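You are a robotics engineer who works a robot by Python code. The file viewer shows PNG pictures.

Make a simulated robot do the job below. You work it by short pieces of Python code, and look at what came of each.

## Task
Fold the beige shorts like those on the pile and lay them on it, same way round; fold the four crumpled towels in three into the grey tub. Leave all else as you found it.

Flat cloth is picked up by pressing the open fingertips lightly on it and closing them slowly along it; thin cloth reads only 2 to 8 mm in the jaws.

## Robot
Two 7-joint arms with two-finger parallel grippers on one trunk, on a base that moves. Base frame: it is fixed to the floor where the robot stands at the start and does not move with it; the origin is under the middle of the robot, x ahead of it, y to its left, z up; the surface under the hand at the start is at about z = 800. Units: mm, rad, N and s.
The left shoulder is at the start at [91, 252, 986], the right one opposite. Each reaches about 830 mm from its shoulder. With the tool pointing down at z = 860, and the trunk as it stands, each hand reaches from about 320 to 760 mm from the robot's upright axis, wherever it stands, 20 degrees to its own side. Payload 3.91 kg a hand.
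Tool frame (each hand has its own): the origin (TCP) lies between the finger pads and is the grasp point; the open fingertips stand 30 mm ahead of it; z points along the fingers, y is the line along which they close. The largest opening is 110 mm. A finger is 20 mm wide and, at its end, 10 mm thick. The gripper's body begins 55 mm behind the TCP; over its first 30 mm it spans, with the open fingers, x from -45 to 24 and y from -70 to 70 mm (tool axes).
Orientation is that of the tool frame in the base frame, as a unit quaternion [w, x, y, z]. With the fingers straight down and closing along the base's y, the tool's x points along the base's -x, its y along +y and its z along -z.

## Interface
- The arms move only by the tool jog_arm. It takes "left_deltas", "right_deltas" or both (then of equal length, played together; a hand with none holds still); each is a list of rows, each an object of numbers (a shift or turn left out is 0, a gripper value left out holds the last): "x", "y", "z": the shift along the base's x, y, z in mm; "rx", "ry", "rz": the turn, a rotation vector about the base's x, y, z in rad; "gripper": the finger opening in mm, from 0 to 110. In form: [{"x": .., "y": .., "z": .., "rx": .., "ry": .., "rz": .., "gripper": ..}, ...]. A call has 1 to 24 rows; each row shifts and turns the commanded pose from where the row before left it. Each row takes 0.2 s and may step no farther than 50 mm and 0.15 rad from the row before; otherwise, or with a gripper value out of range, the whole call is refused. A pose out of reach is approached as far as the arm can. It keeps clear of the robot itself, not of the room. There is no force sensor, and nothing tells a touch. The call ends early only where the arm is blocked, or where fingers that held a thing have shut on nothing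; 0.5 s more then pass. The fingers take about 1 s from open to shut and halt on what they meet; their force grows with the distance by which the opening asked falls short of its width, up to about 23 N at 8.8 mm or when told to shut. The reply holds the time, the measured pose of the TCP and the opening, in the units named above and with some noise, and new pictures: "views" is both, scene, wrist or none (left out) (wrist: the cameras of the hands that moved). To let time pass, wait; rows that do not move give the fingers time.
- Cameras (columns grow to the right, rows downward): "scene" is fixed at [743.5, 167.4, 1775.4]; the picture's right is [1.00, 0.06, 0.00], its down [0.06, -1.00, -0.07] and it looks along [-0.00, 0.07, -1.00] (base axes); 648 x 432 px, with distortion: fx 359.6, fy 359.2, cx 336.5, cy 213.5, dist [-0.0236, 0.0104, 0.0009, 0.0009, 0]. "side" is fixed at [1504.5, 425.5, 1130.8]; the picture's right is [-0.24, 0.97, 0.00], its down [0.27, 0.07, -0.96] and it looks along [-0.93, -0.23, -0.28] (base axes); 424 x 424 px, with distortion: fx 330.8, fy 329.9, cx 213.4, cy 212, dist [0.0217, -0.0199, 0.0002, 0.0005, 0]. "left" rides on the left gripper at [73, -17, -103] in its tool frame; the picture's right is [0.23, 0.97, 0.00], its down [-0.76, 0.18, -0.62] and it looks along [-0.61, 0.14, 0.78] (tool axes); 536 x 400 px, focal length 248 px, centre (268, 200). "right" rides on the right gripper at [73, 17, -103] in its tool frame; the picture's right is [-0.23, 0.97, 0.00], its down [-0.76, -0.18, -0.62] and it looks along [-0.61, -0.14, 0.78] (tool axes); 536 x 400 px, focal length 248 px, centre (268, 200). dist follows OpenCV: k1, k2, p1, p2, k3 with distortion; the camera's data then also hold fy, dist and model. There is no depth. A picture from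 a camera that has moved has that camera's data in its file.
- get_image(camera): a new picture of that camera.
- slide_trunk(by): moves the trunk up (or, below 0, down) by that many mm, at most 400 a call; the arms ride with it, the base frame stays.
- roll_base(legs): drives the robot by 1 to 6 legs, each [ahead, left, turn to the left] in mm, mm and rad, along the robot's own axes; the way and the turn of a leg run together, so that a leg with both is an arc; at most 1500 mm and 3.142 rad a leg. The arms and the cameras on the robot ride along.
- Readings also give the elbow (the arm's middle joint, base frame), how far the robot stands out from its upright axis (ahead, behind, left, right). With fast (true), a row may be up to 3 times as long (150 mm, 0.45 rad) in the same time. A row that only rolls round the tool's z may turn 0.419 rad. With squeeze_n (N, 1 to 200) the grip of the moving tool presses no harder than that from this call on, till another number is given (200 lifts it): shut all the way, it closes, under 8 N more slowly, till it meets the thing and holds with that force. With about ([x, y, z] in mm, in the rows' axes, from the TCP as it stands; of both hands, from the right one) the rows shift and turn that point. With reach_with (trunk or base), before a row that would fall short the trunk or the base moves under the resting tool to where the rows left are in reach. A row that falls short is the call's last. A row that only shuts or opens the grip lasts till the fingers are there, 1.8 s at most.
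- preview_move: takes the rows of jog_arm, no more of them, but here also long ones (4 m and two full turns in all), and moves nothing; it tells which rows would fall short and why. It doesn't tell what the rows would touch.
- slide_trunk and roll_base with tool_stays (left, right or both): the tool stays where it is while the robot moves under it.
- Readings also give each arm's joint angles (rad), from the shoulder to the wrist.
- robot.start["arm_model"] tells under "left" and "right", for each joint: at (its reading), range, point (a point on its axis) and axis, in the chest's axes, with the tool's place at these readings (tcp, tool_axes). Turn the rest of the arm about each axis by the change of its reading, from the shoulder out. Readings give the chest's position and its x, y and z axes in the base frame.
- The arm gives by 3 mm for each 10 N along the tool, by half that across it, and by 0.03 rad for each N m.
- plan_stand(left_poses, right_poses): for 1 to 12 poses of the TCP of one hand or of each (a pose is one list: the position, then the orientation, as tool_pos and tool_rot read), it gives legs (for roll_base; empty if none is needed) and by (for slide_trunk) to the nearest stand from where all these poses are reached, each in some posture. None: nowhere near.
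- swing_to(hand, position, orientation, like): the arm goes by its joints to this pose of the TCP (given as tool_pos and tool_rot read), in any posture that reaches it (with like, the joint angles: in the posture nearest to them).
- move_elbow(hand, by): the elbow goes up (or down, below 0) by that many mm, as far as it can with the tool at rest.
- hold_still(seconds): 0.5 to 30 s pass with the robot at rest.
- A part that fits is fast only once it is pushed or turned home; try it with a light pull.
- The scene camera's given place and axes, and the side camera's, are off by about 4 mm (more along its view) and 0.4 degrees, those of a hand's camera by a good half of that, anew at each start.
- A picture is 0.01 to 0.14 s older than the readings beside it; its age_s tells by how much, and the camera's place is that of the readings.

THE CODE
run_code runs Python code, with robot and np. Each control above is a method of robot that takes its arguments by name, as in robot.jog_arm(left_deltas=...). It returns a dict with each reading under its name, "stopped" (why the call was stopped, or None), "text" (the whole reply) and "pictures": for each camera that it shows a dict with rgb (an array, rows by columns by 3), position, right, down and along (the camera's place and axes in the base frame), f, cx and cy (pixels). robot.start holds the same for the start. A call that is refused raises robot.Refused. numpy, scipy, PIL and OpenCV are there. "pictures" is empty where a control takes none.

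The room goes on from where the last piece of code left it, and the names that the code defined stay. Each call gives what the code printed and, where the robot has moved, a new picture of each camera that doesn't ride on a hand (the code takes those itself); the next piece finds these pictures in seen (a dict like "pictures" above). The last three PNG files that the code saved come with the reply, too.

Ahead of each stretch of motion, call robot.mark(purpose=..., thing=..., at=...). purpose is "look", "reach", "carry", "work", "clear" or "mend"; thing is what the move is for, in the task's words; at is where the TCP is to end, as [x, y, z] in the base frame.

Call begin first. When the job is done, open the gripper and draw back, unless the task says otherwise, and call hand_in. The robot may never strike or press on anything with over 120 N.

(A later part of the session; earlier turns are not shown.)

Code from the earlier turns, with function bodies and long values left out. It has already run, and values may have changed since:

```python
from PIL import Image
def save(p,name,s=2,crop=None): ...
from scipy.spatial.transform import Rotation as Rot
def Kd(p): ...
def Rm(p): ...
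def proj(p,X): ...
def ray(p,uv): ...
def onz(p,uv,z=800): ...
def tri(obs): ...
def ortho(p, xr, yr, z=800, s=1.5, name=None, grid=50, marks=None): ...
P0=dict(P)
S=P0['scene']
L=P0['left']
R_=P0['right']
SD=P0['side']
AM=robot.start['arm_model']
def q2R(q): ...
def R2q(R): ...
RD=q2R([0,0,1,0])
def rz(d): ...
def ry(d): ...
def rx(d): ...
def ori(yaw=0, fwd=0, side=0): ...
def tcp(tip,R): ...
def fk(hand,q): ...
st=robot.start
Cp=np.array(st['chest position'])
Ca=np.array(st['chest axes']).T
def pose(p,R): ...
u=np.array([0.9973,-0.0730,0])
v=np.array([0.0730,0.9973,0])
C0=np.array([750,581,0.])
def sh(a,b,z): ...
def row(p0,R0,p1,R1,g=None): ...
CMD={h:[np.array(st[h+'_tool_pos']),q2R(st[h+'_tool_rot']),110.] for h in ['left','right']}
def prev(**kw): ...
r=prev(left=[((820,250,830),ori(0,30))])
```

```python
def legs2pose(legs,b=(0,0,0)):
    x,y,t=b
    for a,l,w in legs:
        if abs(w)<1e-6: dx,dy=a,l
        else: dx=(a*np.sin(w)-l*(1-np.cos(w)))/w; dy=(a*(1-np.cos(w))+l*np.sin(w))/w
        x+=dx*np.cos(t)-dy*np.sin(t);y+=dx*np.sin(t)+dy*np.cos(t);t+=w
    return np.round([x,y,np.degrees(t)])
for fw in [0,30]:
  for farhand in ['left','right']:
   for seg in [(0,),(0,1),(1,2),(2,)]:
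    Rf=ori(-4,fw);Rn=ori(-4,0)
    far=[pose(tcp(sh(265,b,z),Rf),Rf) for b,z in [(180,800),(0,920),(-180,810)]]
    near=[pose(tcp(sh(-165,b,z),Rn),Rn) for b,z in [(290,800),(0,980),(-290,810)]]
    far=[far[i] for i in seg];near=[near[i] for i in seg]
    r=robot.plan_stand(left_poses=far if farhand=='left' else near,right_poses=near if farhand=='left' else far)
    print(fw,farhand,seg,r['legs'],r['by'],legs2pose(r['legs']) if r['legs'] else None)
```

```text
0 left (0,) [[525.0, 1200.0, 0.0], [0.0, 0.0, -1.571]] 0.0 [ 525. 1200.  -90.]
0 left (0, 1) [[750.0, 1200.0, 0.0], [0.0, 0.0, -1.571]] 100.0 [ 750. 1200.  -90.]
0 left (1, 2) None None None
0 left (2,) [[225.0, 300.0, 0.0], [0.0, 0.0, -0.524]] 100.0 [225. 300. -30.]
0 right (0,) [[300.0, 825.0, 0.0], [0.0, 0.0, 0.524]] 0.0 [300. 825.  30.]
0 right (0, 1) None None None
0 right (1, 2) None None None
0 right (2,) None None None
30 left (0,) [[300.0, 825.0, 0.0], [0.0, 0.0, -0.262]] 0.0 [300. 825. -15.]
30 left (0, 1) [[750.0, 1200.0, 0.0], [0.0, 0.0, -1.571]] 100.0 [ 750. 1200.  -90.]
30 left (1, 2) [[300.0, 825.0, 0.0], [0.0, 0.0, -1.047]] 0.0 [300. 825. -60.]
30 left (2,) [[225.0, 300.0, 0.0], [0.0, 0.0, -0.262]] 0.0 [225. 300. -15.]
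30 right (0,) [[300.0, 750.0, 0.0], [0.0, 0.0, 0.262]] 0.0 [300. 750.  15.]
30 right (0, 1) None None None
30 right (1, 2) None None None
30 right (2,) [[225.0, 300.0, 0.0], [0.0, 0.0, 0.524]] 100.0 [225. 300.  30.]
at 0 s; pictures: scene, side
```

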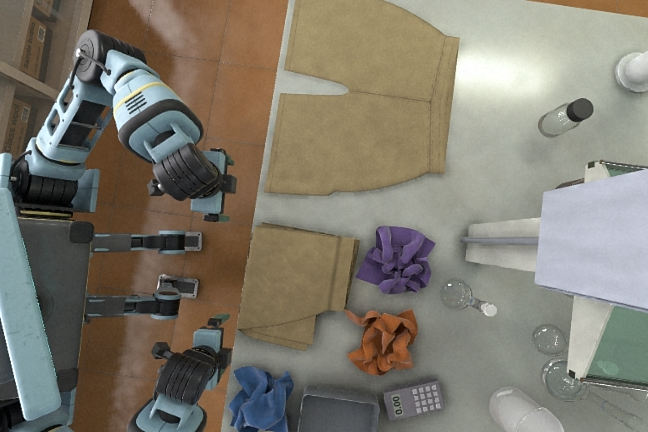

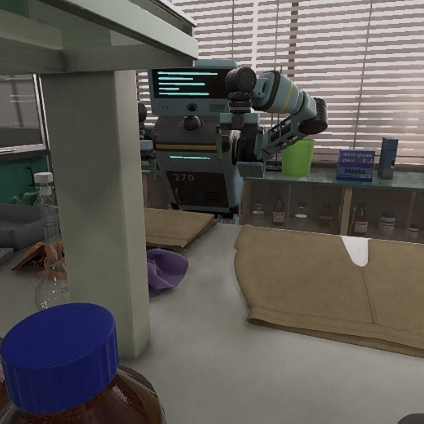

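```python
from scipy.spatial.transform import Slerp
HS=['left','right']
LAST=dict(robot.start)
def base(): return np.array(LAST['robot x, y, heading'],float)
def sync(hs=HS):
    for h in hs:
        CMD[h][0]=np.array(LAST[h+'_tool_pos'],float);CMD[h][1]=q2R(LAST[h+'_tool_rot'])
def upd(r):
    LAST.update({k:v for k,v in r.items() if k!='pictures'})
def rep():
    for h in HS:
        p=np.array(LAST[h+'_tool_pos']);R=q2R(LAST[h+'_tool_rot'])
        print(h,'tip',np.round(p+30*R.apply([0,0,1]),1),'err',np.round(p-CMD[h][0],1),np.round((R*CMD[h][1].inv()).as_rotvec(),3),'gap',LAST[h+'_finger_gap'],'q',np.round(LAST[h+'_joint angles'],2),'elb',LAST[h+'_elbow'])
    print('base',LAST['robot x, y, heading'],'chest',LAST['chest position'],'t',LAST['clock'],'stopped',LAST['stopped'])
def tipnow(h): return CMD[h][0]+30*CMD[h][1].apply([0,0,1])
def toNow(stand,p,R):
    b=base(); Rd=Rot.from_euler('z',b[2]-np.radians(stand[2]))
    return Rd.apply(np.array(p,float)-[stand[0],stand[1],0])+[b[0],b[1],0], Rd*R
def prevAt(stand,**kw):
    a={h:[toNow(stand,tcp(t,R),R) for t,R in ps] for h,ps in kw.items()}
    return prev(**a)['text']
def prevTips(**kw):
    return prev(**{h:[(tcp(w[0],w[1]),w[1]) for w in ps] for h,ps in kw.items()})['text']
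def plan(speed=40,wmax=0.13,smooth=True,**kw):
    # kw: hand -> list of (tip, R or None, gap or None); all lists of one length; waypoints are met together
    hs=list(kw);n=len(kw[hs[0]]);W={}
    for h in hs:
        t,R,g=tipnow(h),CMD[h][1],CMD[h][2];W[h]=[(t,R,g)]
        for w in kw[h]:
            w=list(w)+[None]*(3-len(w))
            t=t if w[0] is None else np.array(w[0],float);R=R if w[1] is None else w[1];g=g if w[2] is None else w[2]
            W[h].append((t,R,g))
    sp=speed if hasattr(speed,'__len__') else [speed]*n
    T=[0]
    for i in range(n):
        d=0.3
        for h in hs:
            a,b=W[h][i],W[h][i+1]
            d=max(d,np.linalg.norm(tcp(b[0],b[1])-tcp(a[0],a[1]))/sp[i],(b[1]*a[1].inv()).magnitude()/wmax)
        T.append(T[-1]+d)
    T=np.array(T);N=int(np.ceil(T[-1]-1e-6));ts=np.linspace(0,T[-1],N+1)
    out={}
    for h in hs:
        tp=np.array([w[0] for w in W[h]]);tt=np.stack([np.interp(ts,T,tp[:,k]) for k in range(3)],1)
        if smooth and N>3:
            tt[1:-1]=0.2*tt[:-2]+0.6*tt[1:-1]+0.2*tt[2:]
        Rs=Slerp(T,Rot.concatenate([w[1] for w in W[h]]))(np.clip(ts,0,T[-1]))
        gs=np.interp(ts,T,[w[2] for w in W[h]])
        out[h]=[(tcp(tt[i],Rs[i]),Rs[i],gs[i]) for i in range(1,N+1)]
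    return out
def rowsof(out):
    rows={}
    for h,ps in out.items():
        p,R,g=CMD[h];rows[h]=[]
        for k,(p1,R1,g1) in enumerate(ps):
            gg=None
            if abs(g1-g)>=3.5 or (k==len(ps)-1 and abs(g1-g)>0.01): gg=g=float(np.clip(g1,0,110))
            rows[h].append(row(p,R,p1,R1,gg));p,R=p1,R1
    return rows
def run(out,check=True,**opt):
    rows=rowsof(out);N=len(next(iter(rows.values())));k=int(np.ceil(N/24));edges=np.linspace(0,N,k+1).round().astype(int)
    for a,b in zip(edges[:-1],edges[1:]):
        args={h+'_deltas':rows[h][a:b] for h in rows}
        if check:
            t=robot.preview_move(**args)['text']
            if 'every row is in reach' not in t: raise RuntimeError('PREVIEW rows %d-%d of %d: '%(a,b,N)+t)
        r=robot.jog_arm(views='none',**args,**opt);upd(r)
        for h in rows:
            CMD[h][0],CMD[h][1]=out[h][b-1][0],out[h][b-1][1]
            for rr in rows[h][a:b]:
                if 'gripper' in rr: CMD[h][2]=rr['gripper']
        extra=[k_ for k_ in r if k_ not in robot.start]
        if extra: print({k_:r[k_] for k_ in extra})
        if r['stopped']:
            print(r['text']);sync(list(rows));raise RuntimeError('stopped: '+str(r['stopped']))
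    return r
def go(speed=40,wmax=0.13,smooth=True,check=True,opt={},**kw):
    return run(plan(speed,wmax,smooth,**kw),check,**opt)
def legto(x,y,deg,b=None):
    b=base() if b is None else b;w=np.radians(deg)-b[2];d=np.array([x,y])-b[:2]
    c,s=np.cos(b[2]),np.sin(b[2]);dx,dy=c*d[0]+s*d[1],-s*d[0]+c*d[1]
    if abs(w)>1e-5:
        M=np.array([[np.sin(w),-(1-np.cos(w))],[1-np.cos(w),np.sin(w)]])/w;dx,dy=np.linalg.solve(M,[dx,dy])
    return [float(dx),float(dy),float(w)]
def roll(*stands,**opt):
    legs=[];b=base()
    for s_ in stands:
        legs.append(legto(*s_,b=b));b=np.array([s_[0],s_[1],np.radians(s_[2])])
    r=robot.roll_base(legs=legs,**opt);upd(r);sync()
    if r['stopped']: print(r['text']);raise RuntimeError('base stopped')
    return r
def pic(c): return robot.get_image(camera=c)['pictures'][c]
def stand(a,b,phi): 
    p=sh(a,b,0);return (p[0],p[1],phi-4.2)
for a0,b0,b1,phi,fw in [(-520,280,20,-20,30),(-500,300,20,-20,30),(-490,320,20,-20,25),(-500,330,40,-28,25),(-500,330,40,-28,15)]:
    A=stand(a0,b0,phi);B=stand(a0,b1,phi);Rf=ori(-4.2,fw);Rn=ori(-4.2,0);m=(b0-b1)/2
    print(a0,b0,b1,phi,fw)
    print(prevAt(A,left=[(sh(265,175,900),Rf),(sh(265,175,800),Rf),(sh(265,m,900),Rf)],right=[(sh(-165,280,900),Rn),(sh(-165,280,800),Rn),(sh(-165,m,1000),Rn)]))
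    print(prevAt(B,left=[(sh(265,-m,900),Rf),(sh(265,-175,810),Rf)],right=[(sh(-165,-m,1000),Rn),(sh(-165,-280,810),Rn)]))
```

```text
-520 280 20 -20 30
right hand would fall short: row 2, 3 (row 2: the arm would meet the robot's body; short by 100.0 mm and 0.0 rad; another posture of the arm reaches the last pose; with reach_with the robot looks for a place from which the rows are in reach)
every row is in reach
-500 300 20 -20 30
right hand would fall short: row 1, 2, 3 (row 1: the arm would meet the robot's body; short by 17.0 mm and 0.017 rad; the last pose is in reach with the trunk moved by 50.0 mm; with reach_with the robot looks for a place from which the rows are in reach)
right hand would fall short: row 1 (row 1: the arm would meet the robot's body; short by 10.0 mm and 0.017 rad; another posture of the arm reaches the last pose; with reach_with the robot looks for a place from which the rows are in reach)
-490 320 20 -20 25
right hand would fall short: row 1, 2, 3 (row 1: the arm would meet the robot's body; short by 19.0 mm and 0.035 rad; the last pose is in reach with the trunk moved by 50.0 mm; with reach_with the robot looks for a place from which the rows are in reach)
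right hand would fall short: row 1 (row 1: the arm would meet the robot's body; short by 19.0 mm and 0.035 rad; another posture of the arm reaches the last pose; with reach_with the robot looks for a place from which the rows are in reach)
-500 330 40 -28 25
right hand would fall short: row 1, 2, 3 (row 1: the arm would meet the robot's body; short by 17.0 mm and 0.035 rad; another posture of the arm reaches the last pose; with reach_with the robot looks for a place from which the rows are in reach)
every row is in reach
-500 330 40 -28 15
right hand would fall short: row 1, 2, 3 (row 1: the arm would meet the robot's body; short by 17.0 mm and 0.035 rad; another posture of the arm reaches the last pose; with reach_with the robot looks for a place from which the rows are in reach)
left hand would fall short: row 2 (row 2: the arm is stretched; short by 18.0 mm and 0.0 rad; the last pose is in reach with the trunk moved by -50.0 mm; with reach_with the robot looks for a place from which the rows are in reach)
at 0 s; pictures: scene, side
```

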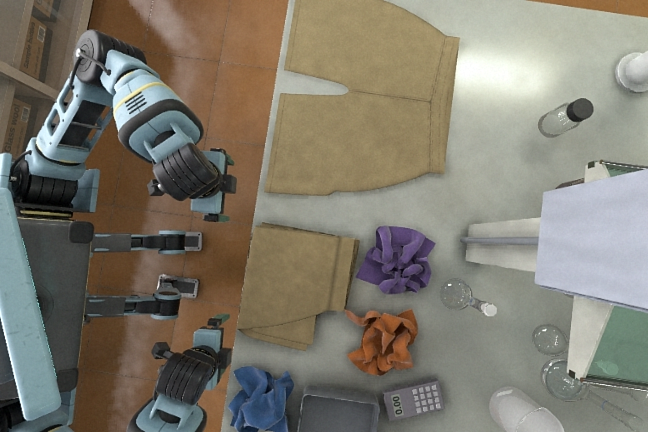

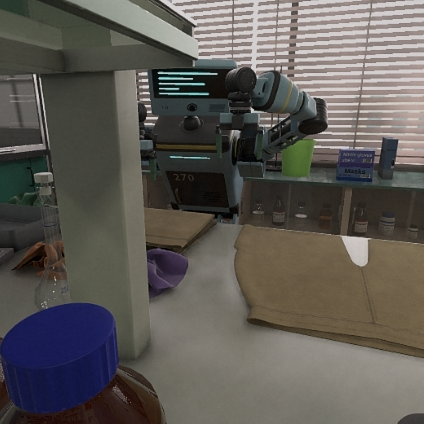

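```python
def short(t): return 'OK' if 'every row' in t else ' | '.join(x[:110] for x in t.split('\n'))
for a0,b0,b1,phi,fw,fn in [(-520,300,20,-20,30,-15),(-520,320,40,-28,30,-15),(-510,330,40,-28,25,-20),(-520,350,40,-28,30,-10),(-530,360,40,-30,30,0),(-530,400,40,-30,30,0)]:
    A=stand(a0,b0,phi);B=stand(a0,b1,phi);Rf=ori(-4.2,fw);Rn=ori(-4.2,fn);m=(b0-b1)/2
    print(a0,b0,b1,phi,fw,fn)
    print(short(prevAt(A,left=[(sh(265,175,900),Rf),(sh(265,175,800),Rf),(sh(265,m,880),Rf)],right=[(sh(-165,280,900),Rn),(sh(-165,280,800),Rn),(sh(-165,m,960),Rn)])))
    print(short(prevAt(B,left=[(sh(265,-m,880),Rf),(sh(265,-175,810),Rf)],right=[(sh(-165,-m,960),Rn),(sh(-165,-280,810),Rn)])))
```

```text
-520 300 20 -20 30 -15
OK
OK
-520 320 40 -28 30 -15
right hand would fall short: row 1, 2 (row 1: the arm would meet the robot's body; short by 20.0 mm and 0.035 
OK
-510 330 40 -28 25 -20
right hand would fall short: row 1 (row 1: the arm would meet the robot's body; short by 15.0 mm and 0.035 rad
OK
-520 350 40 -28 30 -10
OK
OK
-530 360 40 -30 30 0
OK
OK
-530 400 40 -30 30 0
OK
OK
at 0 s; pictures: scene, side
```

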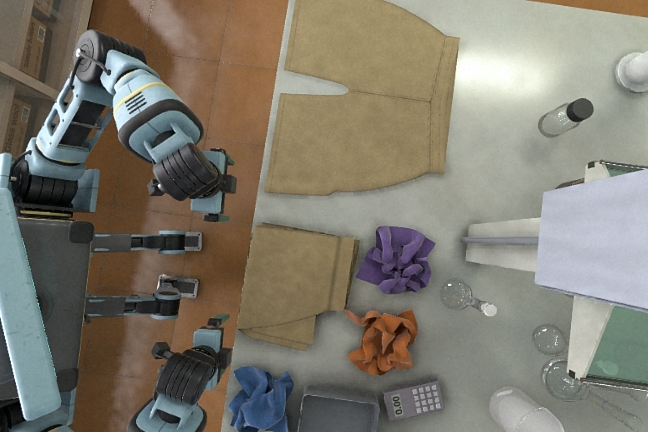

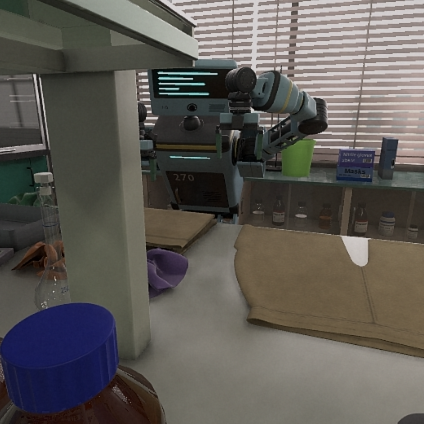

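```python
def avg(c,n=4):
    ps=[pic(c) for _ in range(n)];p=dict(ps[-1]);p['rgb']=np.mean([q['rgb'] for q in ps],0).round().astype(np.uint8);return p
REF=avg('scene',5);REFS=avg('side',3)
A=stand(-525,335,-25);print(A)
robot.mark(purpose='reach',thing='beige shorts',at=[float(x) for x in sh(265,175,830)])
r=roll(A);rep()
PL=pic('left');PR=pic('right')
save(PL,'left.png',2);save(PR,'right.png',2)
ortho(PR,(500,950),(450,1000),803,2,'o.png')
```

```text
(np.float64(250.8725), np.float64(953.4205000000001), -29.2)
left tip [ 806.2  945.2 1006.9] err [0. 0. 0.] [0. 0. 0.] gap 110.0 q [ 2.81  0.79 -1.67  1.64 -1.12  1.85 -2.24] elb [728.0, 1227.9, 1128.2]
right tip [643.5 646.2 919.2] err [0. 0. 0.] [0. 0. 0.] gap 110.0 q [ 2.53  0.44 -1.53  1.69 -1.25  1.71 -1.86] elb [410.1, 452.0, 1087.1]
base [238.3, 958.7, -0.492] chest [306.0, 923.5, 997.8] t 9.0 stopped None
at 9 s; pictures: scene, side, left.png, right.png, o.png
```

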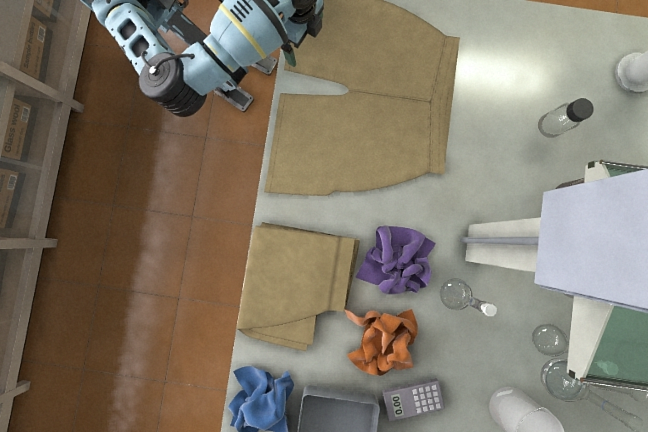

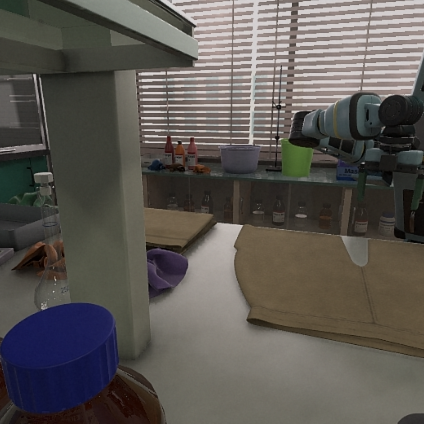

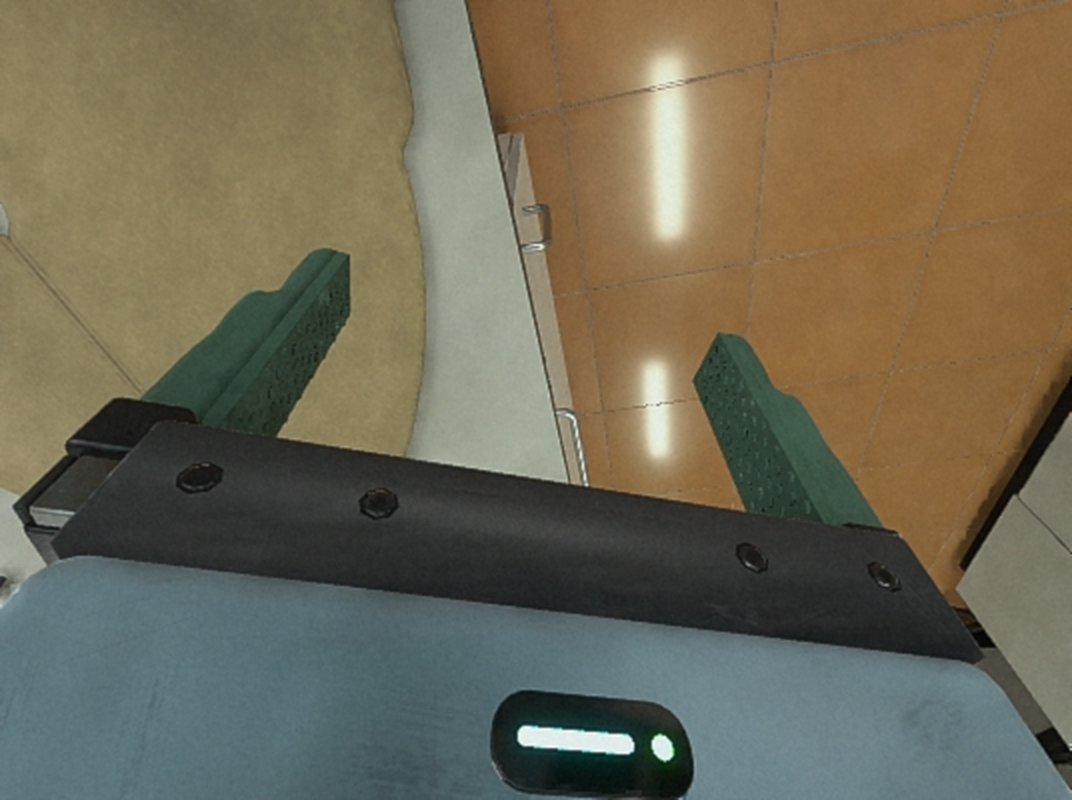

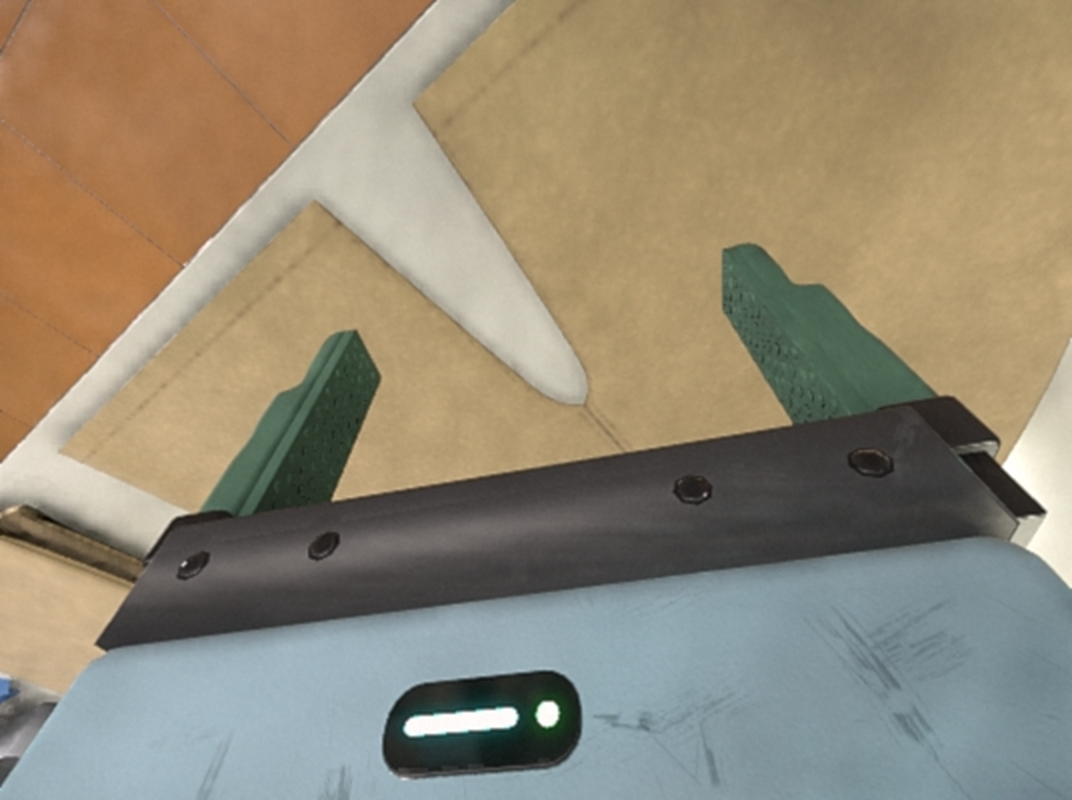

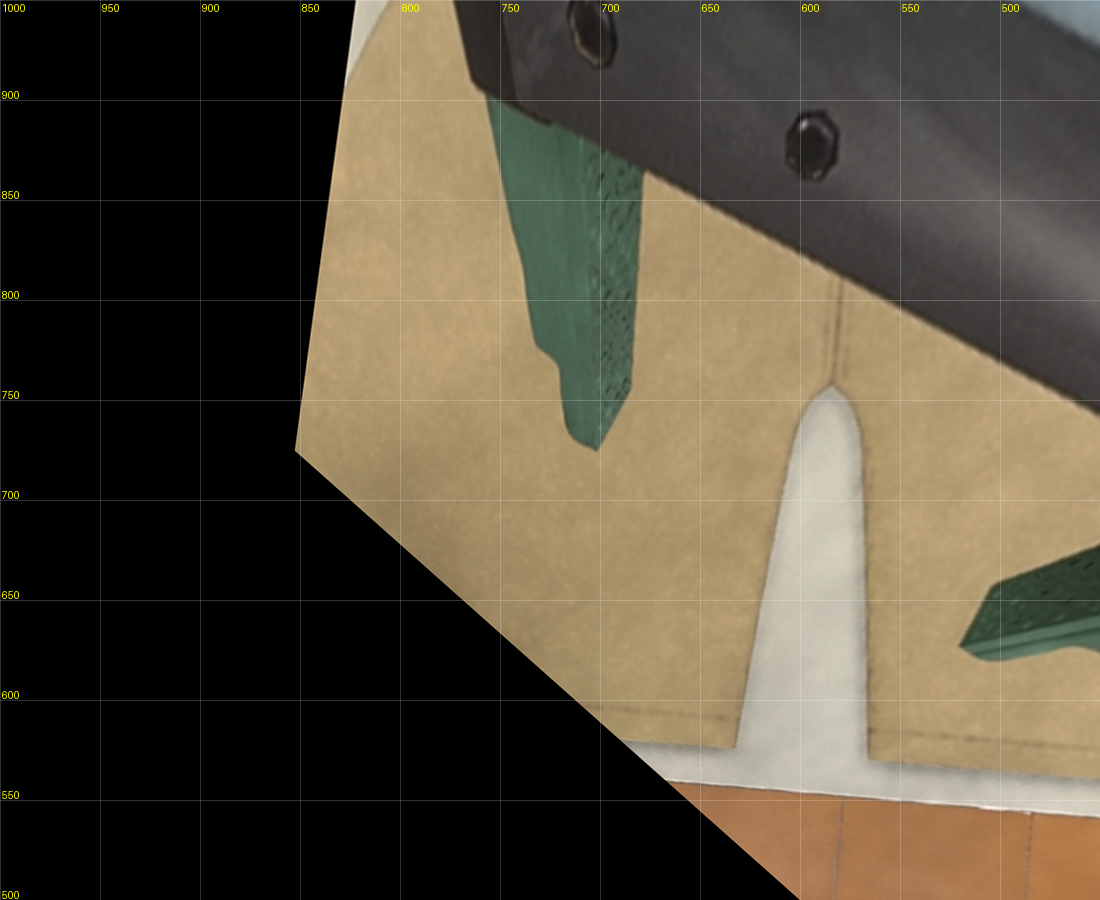

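```python
C0=np.array([757,583,0.])
PA=dict(L=PL,R=PR)
Rf=ori(-4.2,28);Rn=ori(-4.2,-10)
robot.mark(purpose='reach',thing='beige shorts: left waist and hem corners',at=[float(x) for x in sh(262,168,830)])
go(left=[(sh(240,170,875),Rf,50)],right=[(sh(-160,280,875),Rn,50)]);rep()
PL=pic('left');PR=pic('right')
save(PL,'left.png',2);save(PR,'right.png',2)
a=ortho(PL,(900,1150),(620,880),805,2.5,'o1.png');b=ortho(PR,(520,770),(740,1000),805,2.5,'o2.png')
def hcat(names,out):
    ims=[Image.open(n) for n in names];W=sum(i.width for i in ims);H=max(i.height for i in ims);I=Image.new('RGB',(W,H));x=0
    for i in ims: I.paste(i,(x,0));x+=i.width
    I.save(out)
    import os
    for n in names: os.remove(n)
hcat(['o1.png','o2.png'],'o.png')
```

```text
{"left joints allow a turn about the tool's z of": [0.873, -5.061], "right joints allow a turn about the tool's z of": [3.142, -1.222]}
left tip [1008.1  735.   874.6] err [-0.7 -0.1 -0.4] [ 0.002 -0.    -0.   ] gap 50.4 q [ 2.44  0.13 -1.84  0.75 -1.66  1.32 -2.09] elb [734.0, 998.9, 1056.0]
right tip [617.3 873.8 875. ] err [-0.5 -0.  -0. ] [-0.005  0.002 -0.003] gap 49.6 q [ 2.45 -0.1  -1.5   1.55 -1.16  1.68 -1.87] elb [512.1, 599.9, 1068.9]
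base [238.4, 958.7, -0.492] chest [305.8, 923.8, 998.9] t 11.1 stopped None
at 11 s; pictures: scene, side, left.png, right.png, o.png
```

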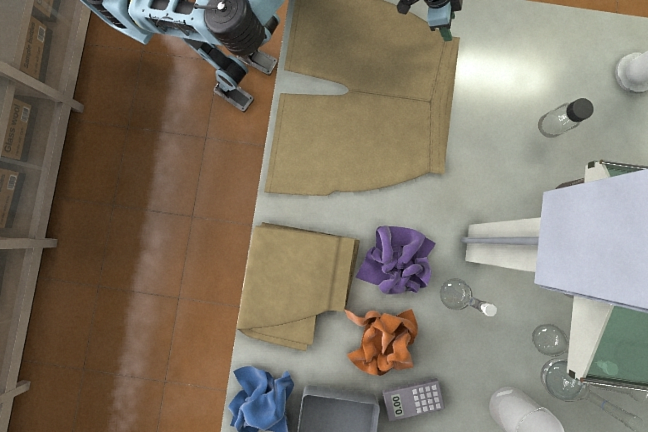

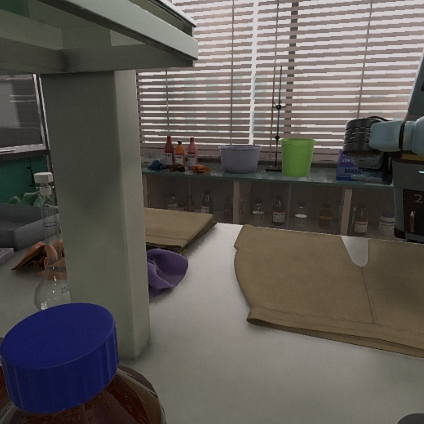

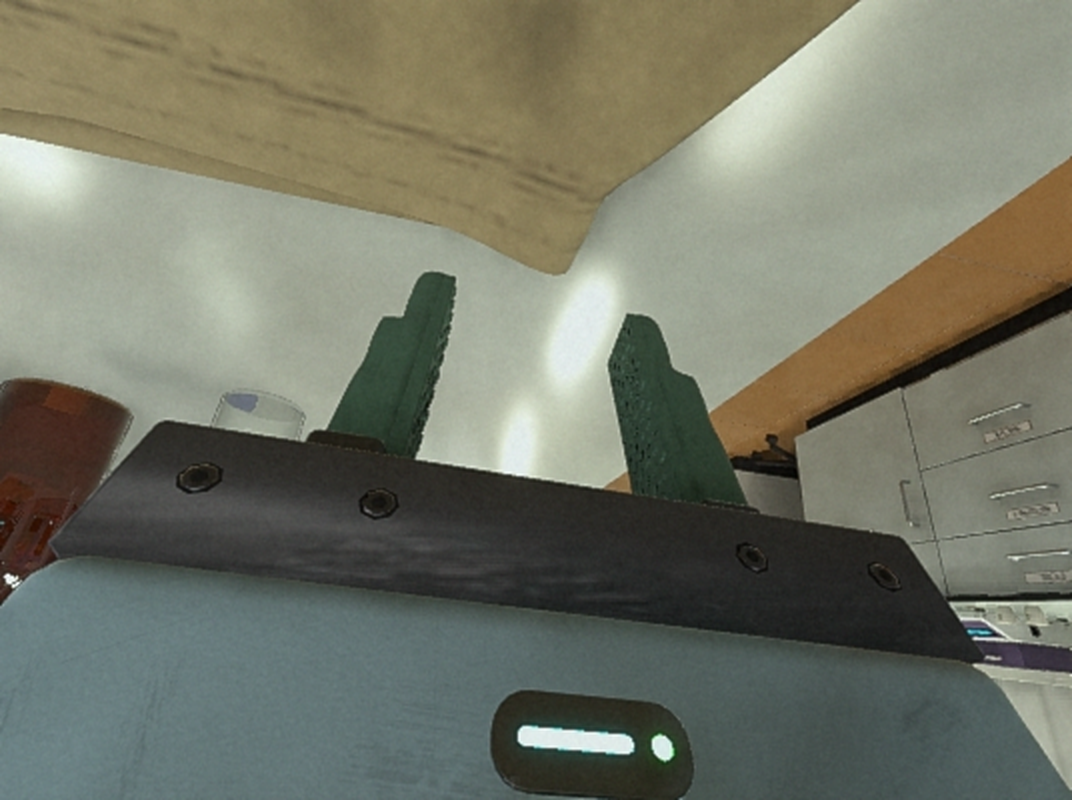

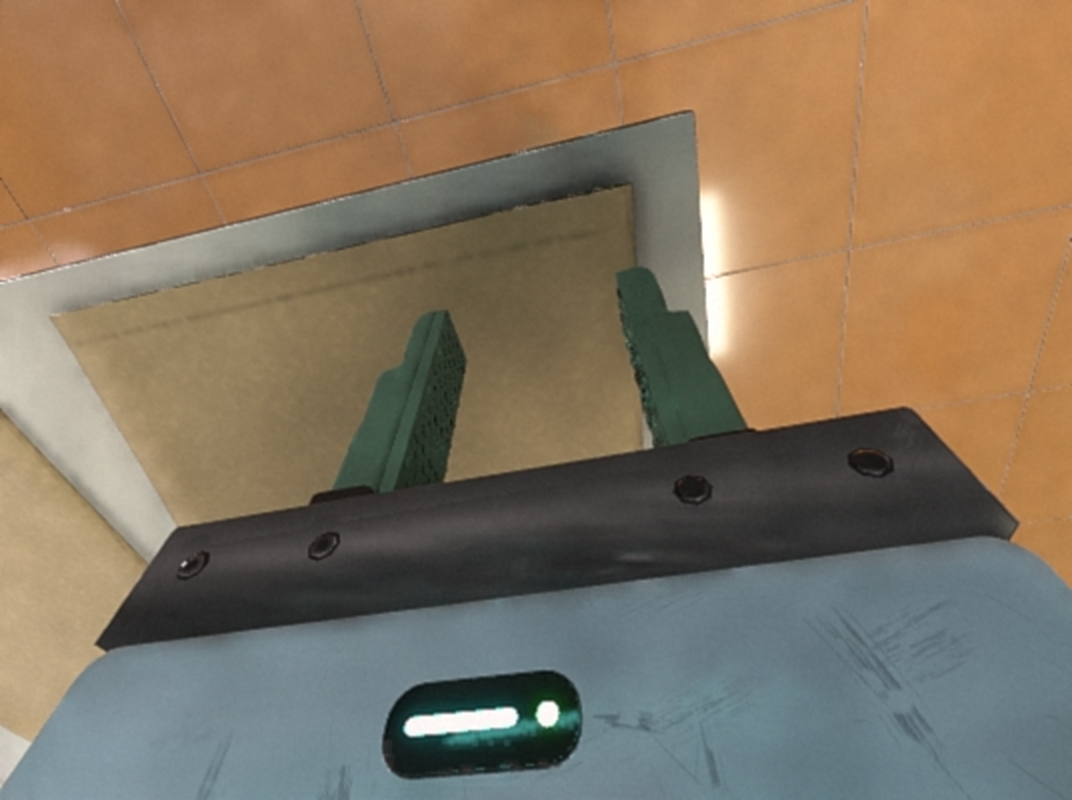

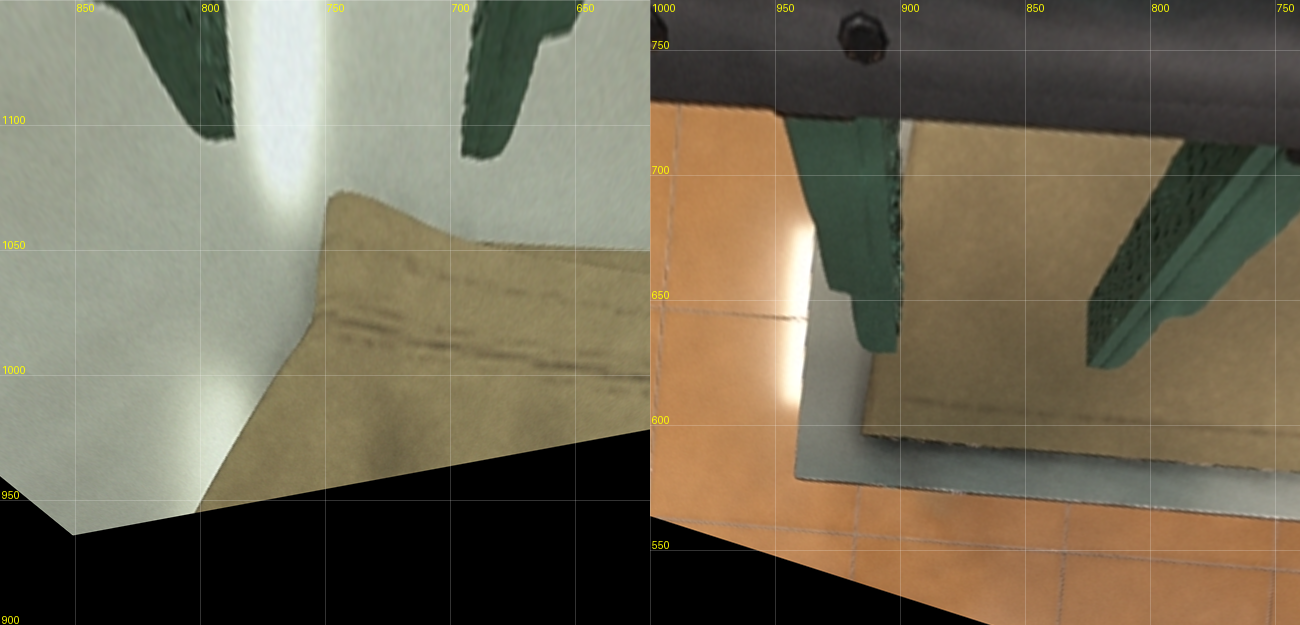

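```python
def err(h): return np.array(LAST[h+'_tool_pos'])-CMD[h][0]
def touch(hs,step=2.5,thr=1.0,zmin=790,verbose=True):
    e0={h:err(h)[2] for h in hs};todo=list(hs)
    while todo:
        go(**{h:[(tipnow(h)-[0,0,step],)] for h in todo},check=False)
        for h in list(todo):
            e=err(h)
            if verbose: print(h,round(tipnow(h)[2],1),np.round(e,1))
            if e[2]-min(e0[h],0.3)>thr or tipnow(h)[2]-step<zmin: todo.remove(h)
go(speed=[30,12],left=[((1034,718,830),),((1034,718,811),)],right=[((620,878,828),),((620,878,808),)]);rep()
touch(HS,zmin=794);rep()
PL=pic('left');PR=pic('right')
save(PL,'left.png',2);save(PR,'right.png',2)
```

```text
Traceback (most recent call last):
  File "code11", line 11, in <module>
    go(speed=[30,12],left=[((1034,718,830),),((1034,718,811),)],right=[((620,878,828),),((620,878,808),)]);rep()
    ~~^^^^^^^^^^^^^^^^^^^^^^^^^^^^^^^^^^^^^^^^^^^^^^^^^^^^^^^^^^^^^^^^^^^^^^^^^^^^^^^^^^^^^^^^^^^^^^^^^^^^
  File "code7", line 79, in go
    return run(plan(speed,wmax,smooth,**kw),check,**opt)
  File "code7", line 67, in run
    if 'every row is in reach' not in t: raise RuntimeError('PREVIEW rows %d-%d of %d: '%(a,b,N)+t)
                                         ^^^^^^^^^^^^^^^^^^^^^^^^^^^^^^^^^^^^^^^^^^^^^^^^^^^^^^^^^^
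RuntimeError: PREVIEW rows 0-4 of 4: left hand would fall short: row 3 (row 3: the arm would meet the other arm; short by 7.0 mm and 0.0 rad; the last pose is in reach with the trunk moved by -50.0 mm; with reach_with the robot looks for a place from which the rows are in reach)
at 11 s; pictures: scene, side
```

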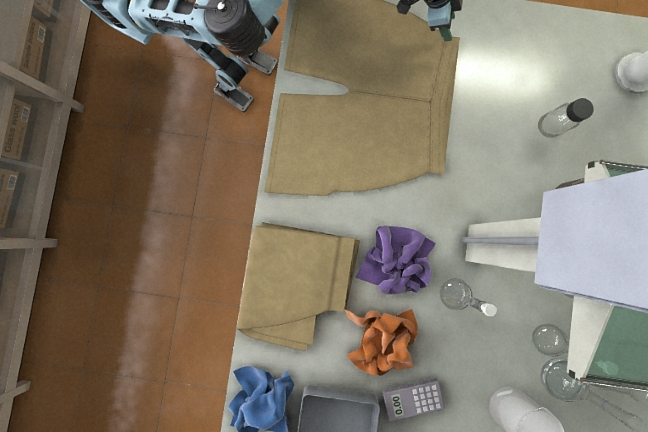

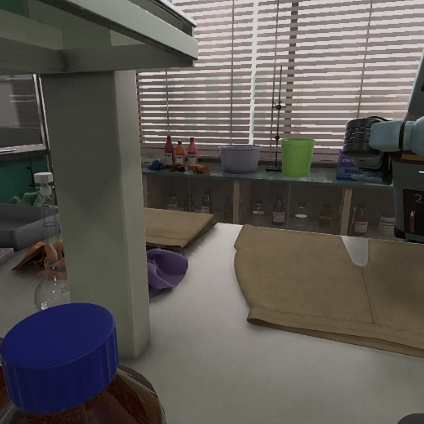

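```python
for fw,fn in [(28,-5),(28,0),(32,-5),(32,0),(35,-10),(35,-5),(30,3)]:
    Rf_=ori(-4.2,fw);Rn_=ori(-4.2,fn)
    t=prevTips(left=[((1034,718,830),Rf_),((1034,718,803),Rf_),((1034,718,830),Rf_),((1032,700,880),Rf_)],right=[((620,878,828),Rn_),((620,878,800),Rn_),((620,870,830),Rn_),((612,735,980),Rn_)])
    print(fw,fn,short(t))
```

```text
28 -5 left hand would fall short: row 1, 4 (row 1: the arm would meet the other arm; short by 5.0 mm and 0.0 rad; no | right hand would fall short: row 3, 4 (row 3: the arm would meet the other arm; short by 5.0 mm and 0.0 rad; a
28 0 left hand would fall short: row 4 (row 4: the arm is stretched; short by 48.0 mm and 0.0 rad; no clear posture
32 -5 left hand would fall short: row 4 (row 4: the arm is stretched; short by 11.0 mm and 0.0 rad; no clear posture
32 0 left hand would fall short: row 4 (row 4: the arm is stretched; short by 11.0 mm and 0.0 rad; no clear posture
35 -10 OK
35 -5 OK
30 3 left hand would fall short: row 4 (row 4: the arm is stretched; short by 31.0 mm and 0.0 rad; no clear posture
at 11 s; pictures: scene, side
```

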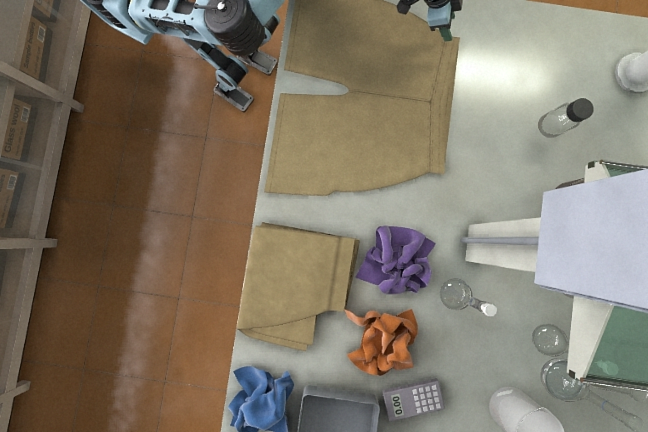

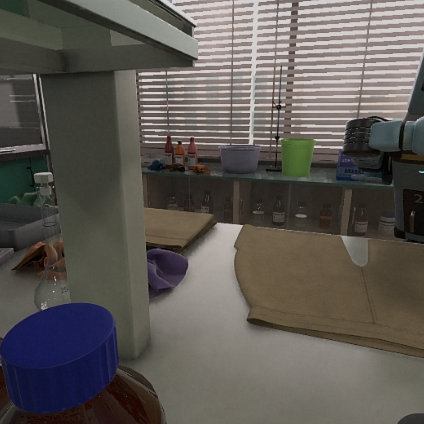

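```python
Rf=ori(-4.2,34);Rn=ori(-4.2,-4)
go(speed=[30,12],left=[((1034,718,832),Rf),((1034,718,812),)],right=[((620,878,828),Rn),((620,878,807),)]);rep()
touch(HS,zmin=794);rep()
PL=pic('left');PR=pic('right')
save(PL,'left.png',2);save(PR,'right.png',2)
```

```text
{"left joints allow a turn about the tool's z of": [0.873, -5.061], "right joints allow a turn about the tool's z of": [4.189, -1.222]}
left tip [1034.2  718.   811.7] err [ 0.2 -0.1 -0.3] [0.003 0.    0.001] gap 50.4 q [ 2.32  0.06 -1.9   0.62 -1.76  1.16 -2.05] elb [728.1, 972.9, 1013.9]
right tip [619.8 877.9 806.7] err [-0.3 -0.1 -0.3] [ 0.001 -0.002 -0.001] gap 49.6 q [ 2.39 -0.08 -1.61  1.68 -1.33  1.51 -1.8 ] elb [515.0, 592.0, 1043.9]
base [238.4, 958.7, -0.492] chest [306.2, 923.7, 997.8] t 12.2 stopped None
{"left joints allow a turn about the tool's z of": [0.873, -5.061], "right joints allow a turn about the tool's z of": [4.363, -1.222]}
left 809.5 [ 0.7 -0.   0.1]
right 804.5 [-0.1 -0.4  0.2]
{"left joints allow a turn about the tool's z of": [0.873, -5.061], "right joints allow a turn about the tool's z of": [4.363, -1.222]}
left 807.0 [ 0.1 -0.2  1. ]
right 802.0 [-0.5 -0.3  0.5]
{"right joints allow a turn about the tool's z of": [4.363, -1.222]}
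right 799.5 [-0.6 -0.   1.9]
left tip [1034.2  717.8  808.2] err [ 0.1 -0.2  1.1] [ 0.001 -0.002  0.002] gap 50.4 q [ 2.31  0.06 -1.9   0.63 -1.77  1.15 -2.05] elb [727.8, 974.0, 1012.0]
right tip [619.5 878.  801.4] err [-0.6 -0.   1.9] [ 0.001 -0.004 -0.001] gap 49.6 q [ 2.38 -0.09 -1.62  1.69 -1.34  1.5  -1.8 ] elb [515.0, 591.9, 1040.8]
base [238.4, 958.7, -0.492] chest [305.8, 923.8, 997.9] t 13.7 stopped None
at 14 s; pictures: scene, side, left.png, right.png
```

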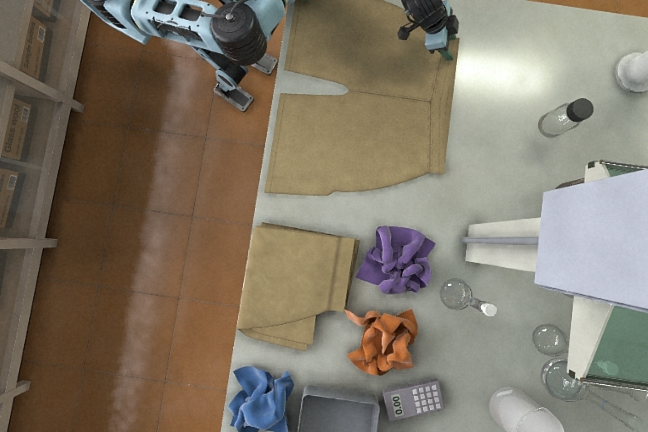

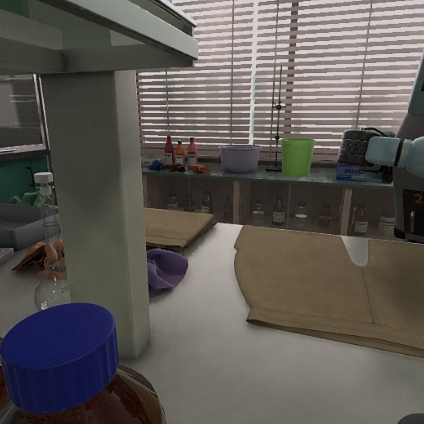

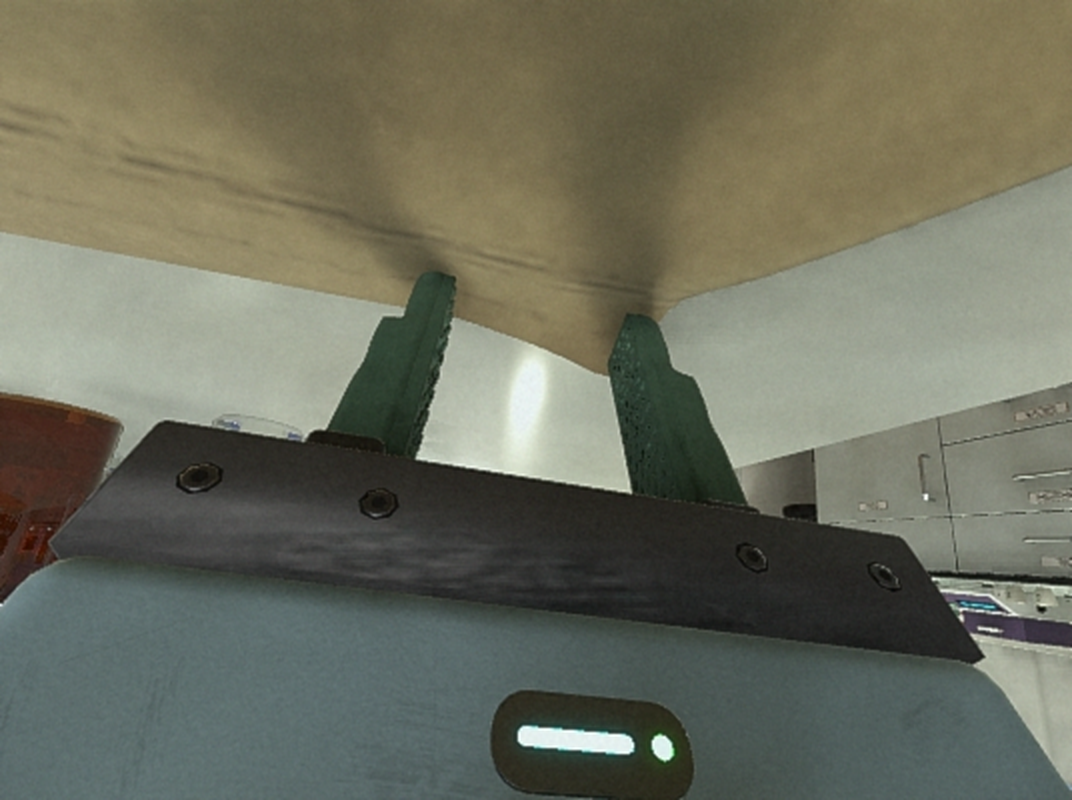

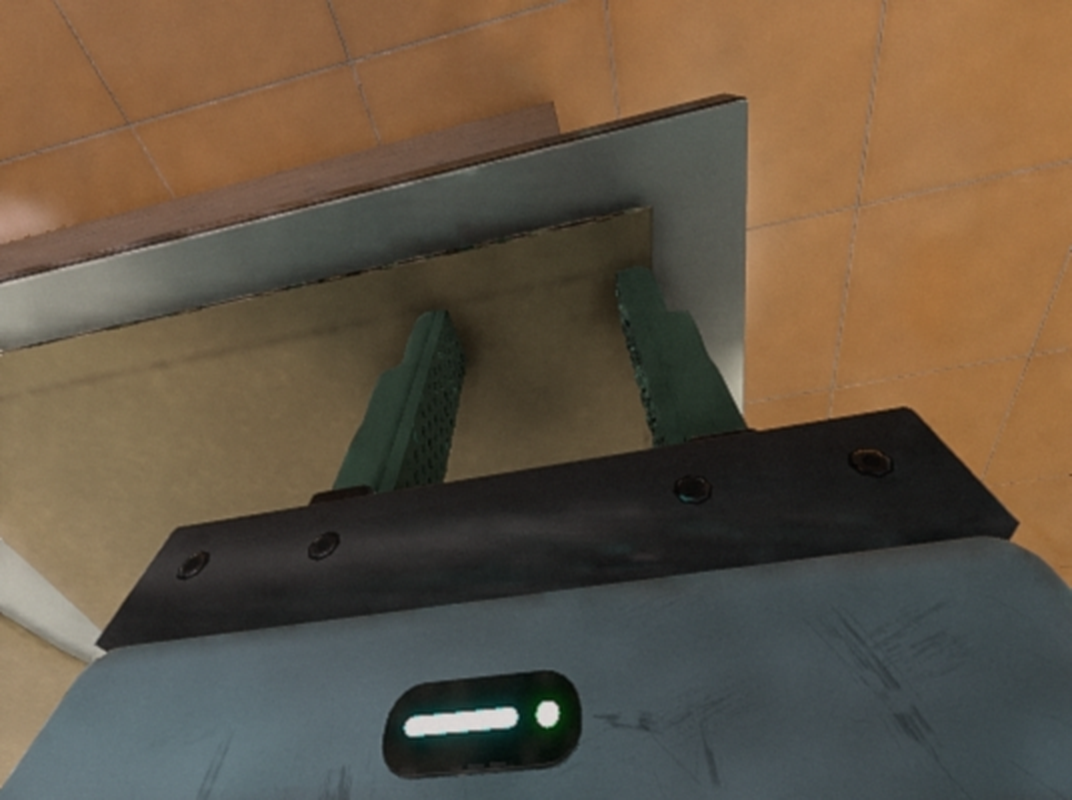

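```python
QUIET=True
_run=run
def run(out,check=True,**opt):
    rows=rowsof(out);N=len(next(iter(rows.values())));k=int(np.ceil(N/24));edges=np.linspace(0,N,k+1).round().astype(int)
    for a,b in zip(edges[:-1],edges[1:]):
        args={h+'_deltas':rows[h][a:b] for h in rows}
        if check:
            t=robot.preview_move(**args)['text']
            if 'every row is in reach' not in t: raise RuntimeError('PREVIEW rows %d-%d of %d: '%(a,b,N)+t)
        r=robot.jog_arm(views='none',**args,**opt);upd(r)
        for h in rows:
            CMD[h][0],CMD[h][1]=out[h][b-1][0],out[h][b-1][1]
            for rr in rows[h][a:b]:
                if 'gripper' in rr: CMD[h][2]=rr['gripper']
        extra=[k_ for k_ in r if k_ not in robot.start and 'joints allow' not in k_]
        if extra: print({k_:r[k_] for k_ in extra})
        if r['stopped']:
            print(r['text']);sync(list(rows));raise RuntimeError('stopped: '+str(r['stopped']))
    return r
def pinch(n=8,to=0,**shift):
    out={}
    for h,d in shift.items():
        p,R,g=CMD[h];d=np.array(d,float)
        out[h]=[(p+d*i/n,R,g+(to-g)*i/n) for i in range(1,n+1)]+[(p+d,R,to)]*2
    return run(out,check=False)
def both(name='h.png',s=1.5,cams=('left','right')):
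    ps={c:pic(c) for c in cams}
    H=max(p['rgb'].shape[0] for p in ps.values())
    a=np.concatenate([np.pad(p['rgb'],((0,H-p['rgb'].shape[0]),(0,0),(0,0))) for p in ps.values()],1);save(a,name,s);return ps
robot.mark(purpose='reach',thing='beige shorts: pinch the corners',at=[float(x) for x in CMD['left'][0]-20*v])
pinch(left=-20*v,right=-20*v);rep()
ps=both('h1.png')
```

```text
left tip [1031.4  698.2  807.4] err [-1.2  0.1  0.3] [ 0.001 -0.002  0.002] gap 6.4 q [ 2.28 -0.06 -1.88  0.42 -1.74  1.15 -2.14] elb [706.1, 939.0, 999.0]
right tip [618.4 858.7 801.6] err [-0.2  0.6  2.1] [ 0.001 -0.002 -0.001] gap 10.8 q [ 2.38 -0.03 -1.62  1.72 -1.34  1.51 -1.82] elb [509.0, 575.1, 1040.0]
base [238.4, 958.7, -0.492] chest [305.8, 924.0, 997.8] t 16.1 stopped None
at 16 s; pictures: scene, side, h1.png
```

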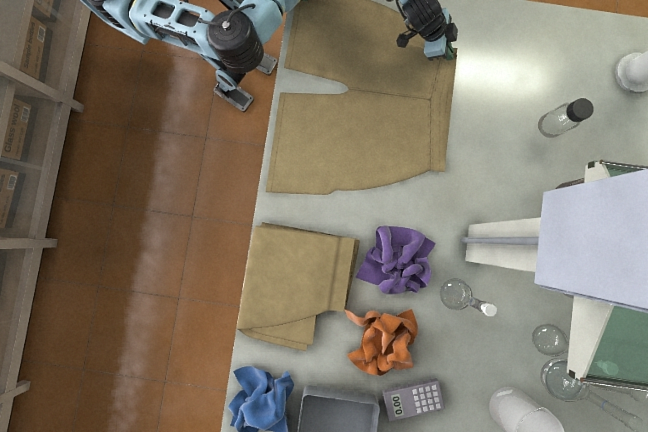

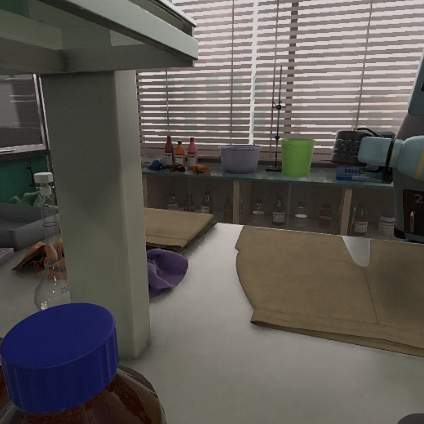

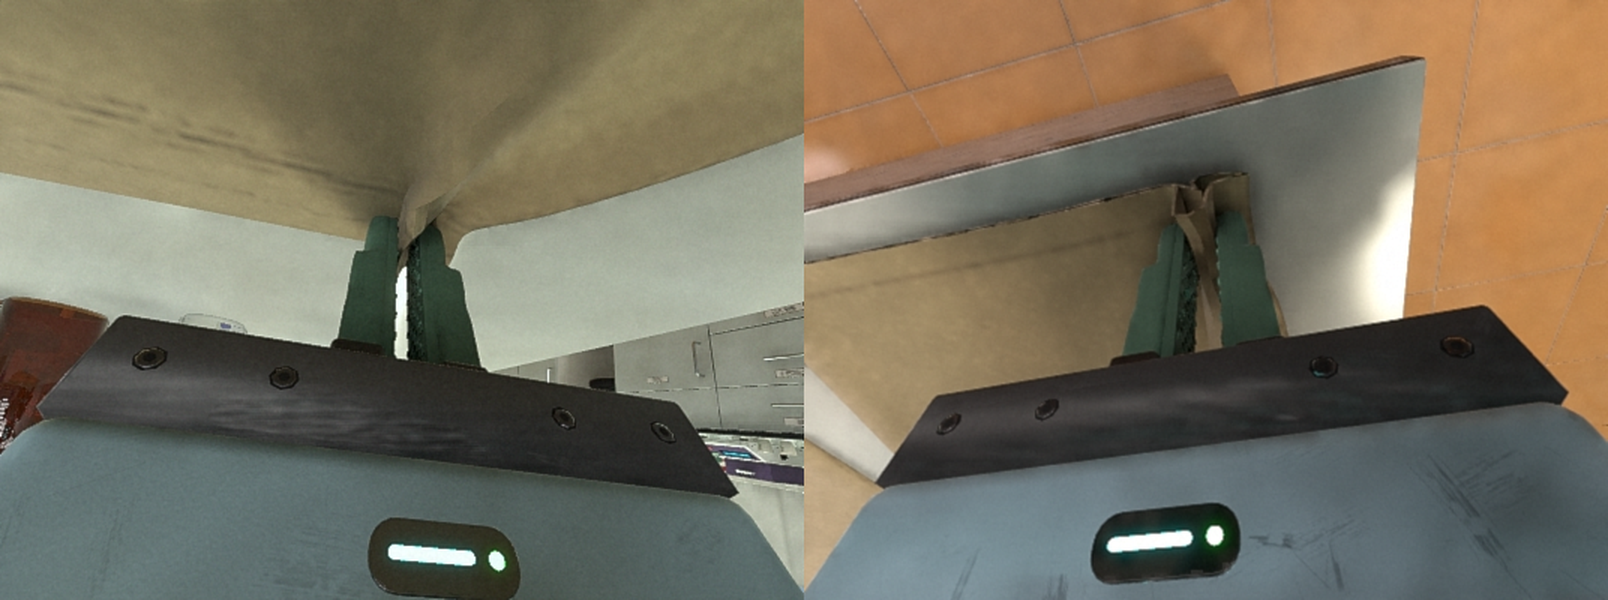

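```python
def ab(p): d=np.array(p)-C0;return np.round([d@u,d@v,p[2]],1)
print(ab(tipnow('left')),ab(tipnow('right')))
aL=ab(tipnow('left'))[0];aR=ab(tipnow('right'))[0]
Lw=[(sh(aL,132,835),ori(-4.2,38)),(sh(aL-2,112,875),ori(-4.2,46))]
Rw=[(sh(aR,240,885),ori(-4.2,-2)),(sh(aR+2,150,1000),ori(-4.2,0))]
print(prevTips(left=Lw,right=Rw))
robot.mark(purpose='work',thing='beige shorts: fold leg on leg',at=[float(x) for x in sh(aL,-135,840)])
go(speed=22,left=Lw,right=Rw);rep()
ps=both('h1.png')
```

```text
[266.4 134.9 807. ] [-158.2  264.2  799.5]
every row is in reach
left tip [1028.6  675.2  874.5] err [-0.3 -0.2 -0.5] [ 0.001 -0.002 -0.   ] gap 6.0 q [ 2.4  -0.04 -1.96  0.64 -1.89  1.14 -1.9 ] elb [710.0, 950.1, 1037.9]
right tip [612.1 743.9 999.3] err [-0.1  0.1 -0.7] [-0.006  0.    -0.001] gap 10.4 q [ 2.65  0.25 -1.37  1.67 -1.1   1.82 -2.04] elb [436.8, 507.0, 1131.0]
base [238.3, 958.7, -0.492] chest [306.3, 923.7, 997.5] t 18.8 stopped None
at 19 s; pictures: scene, side, h1.png
```

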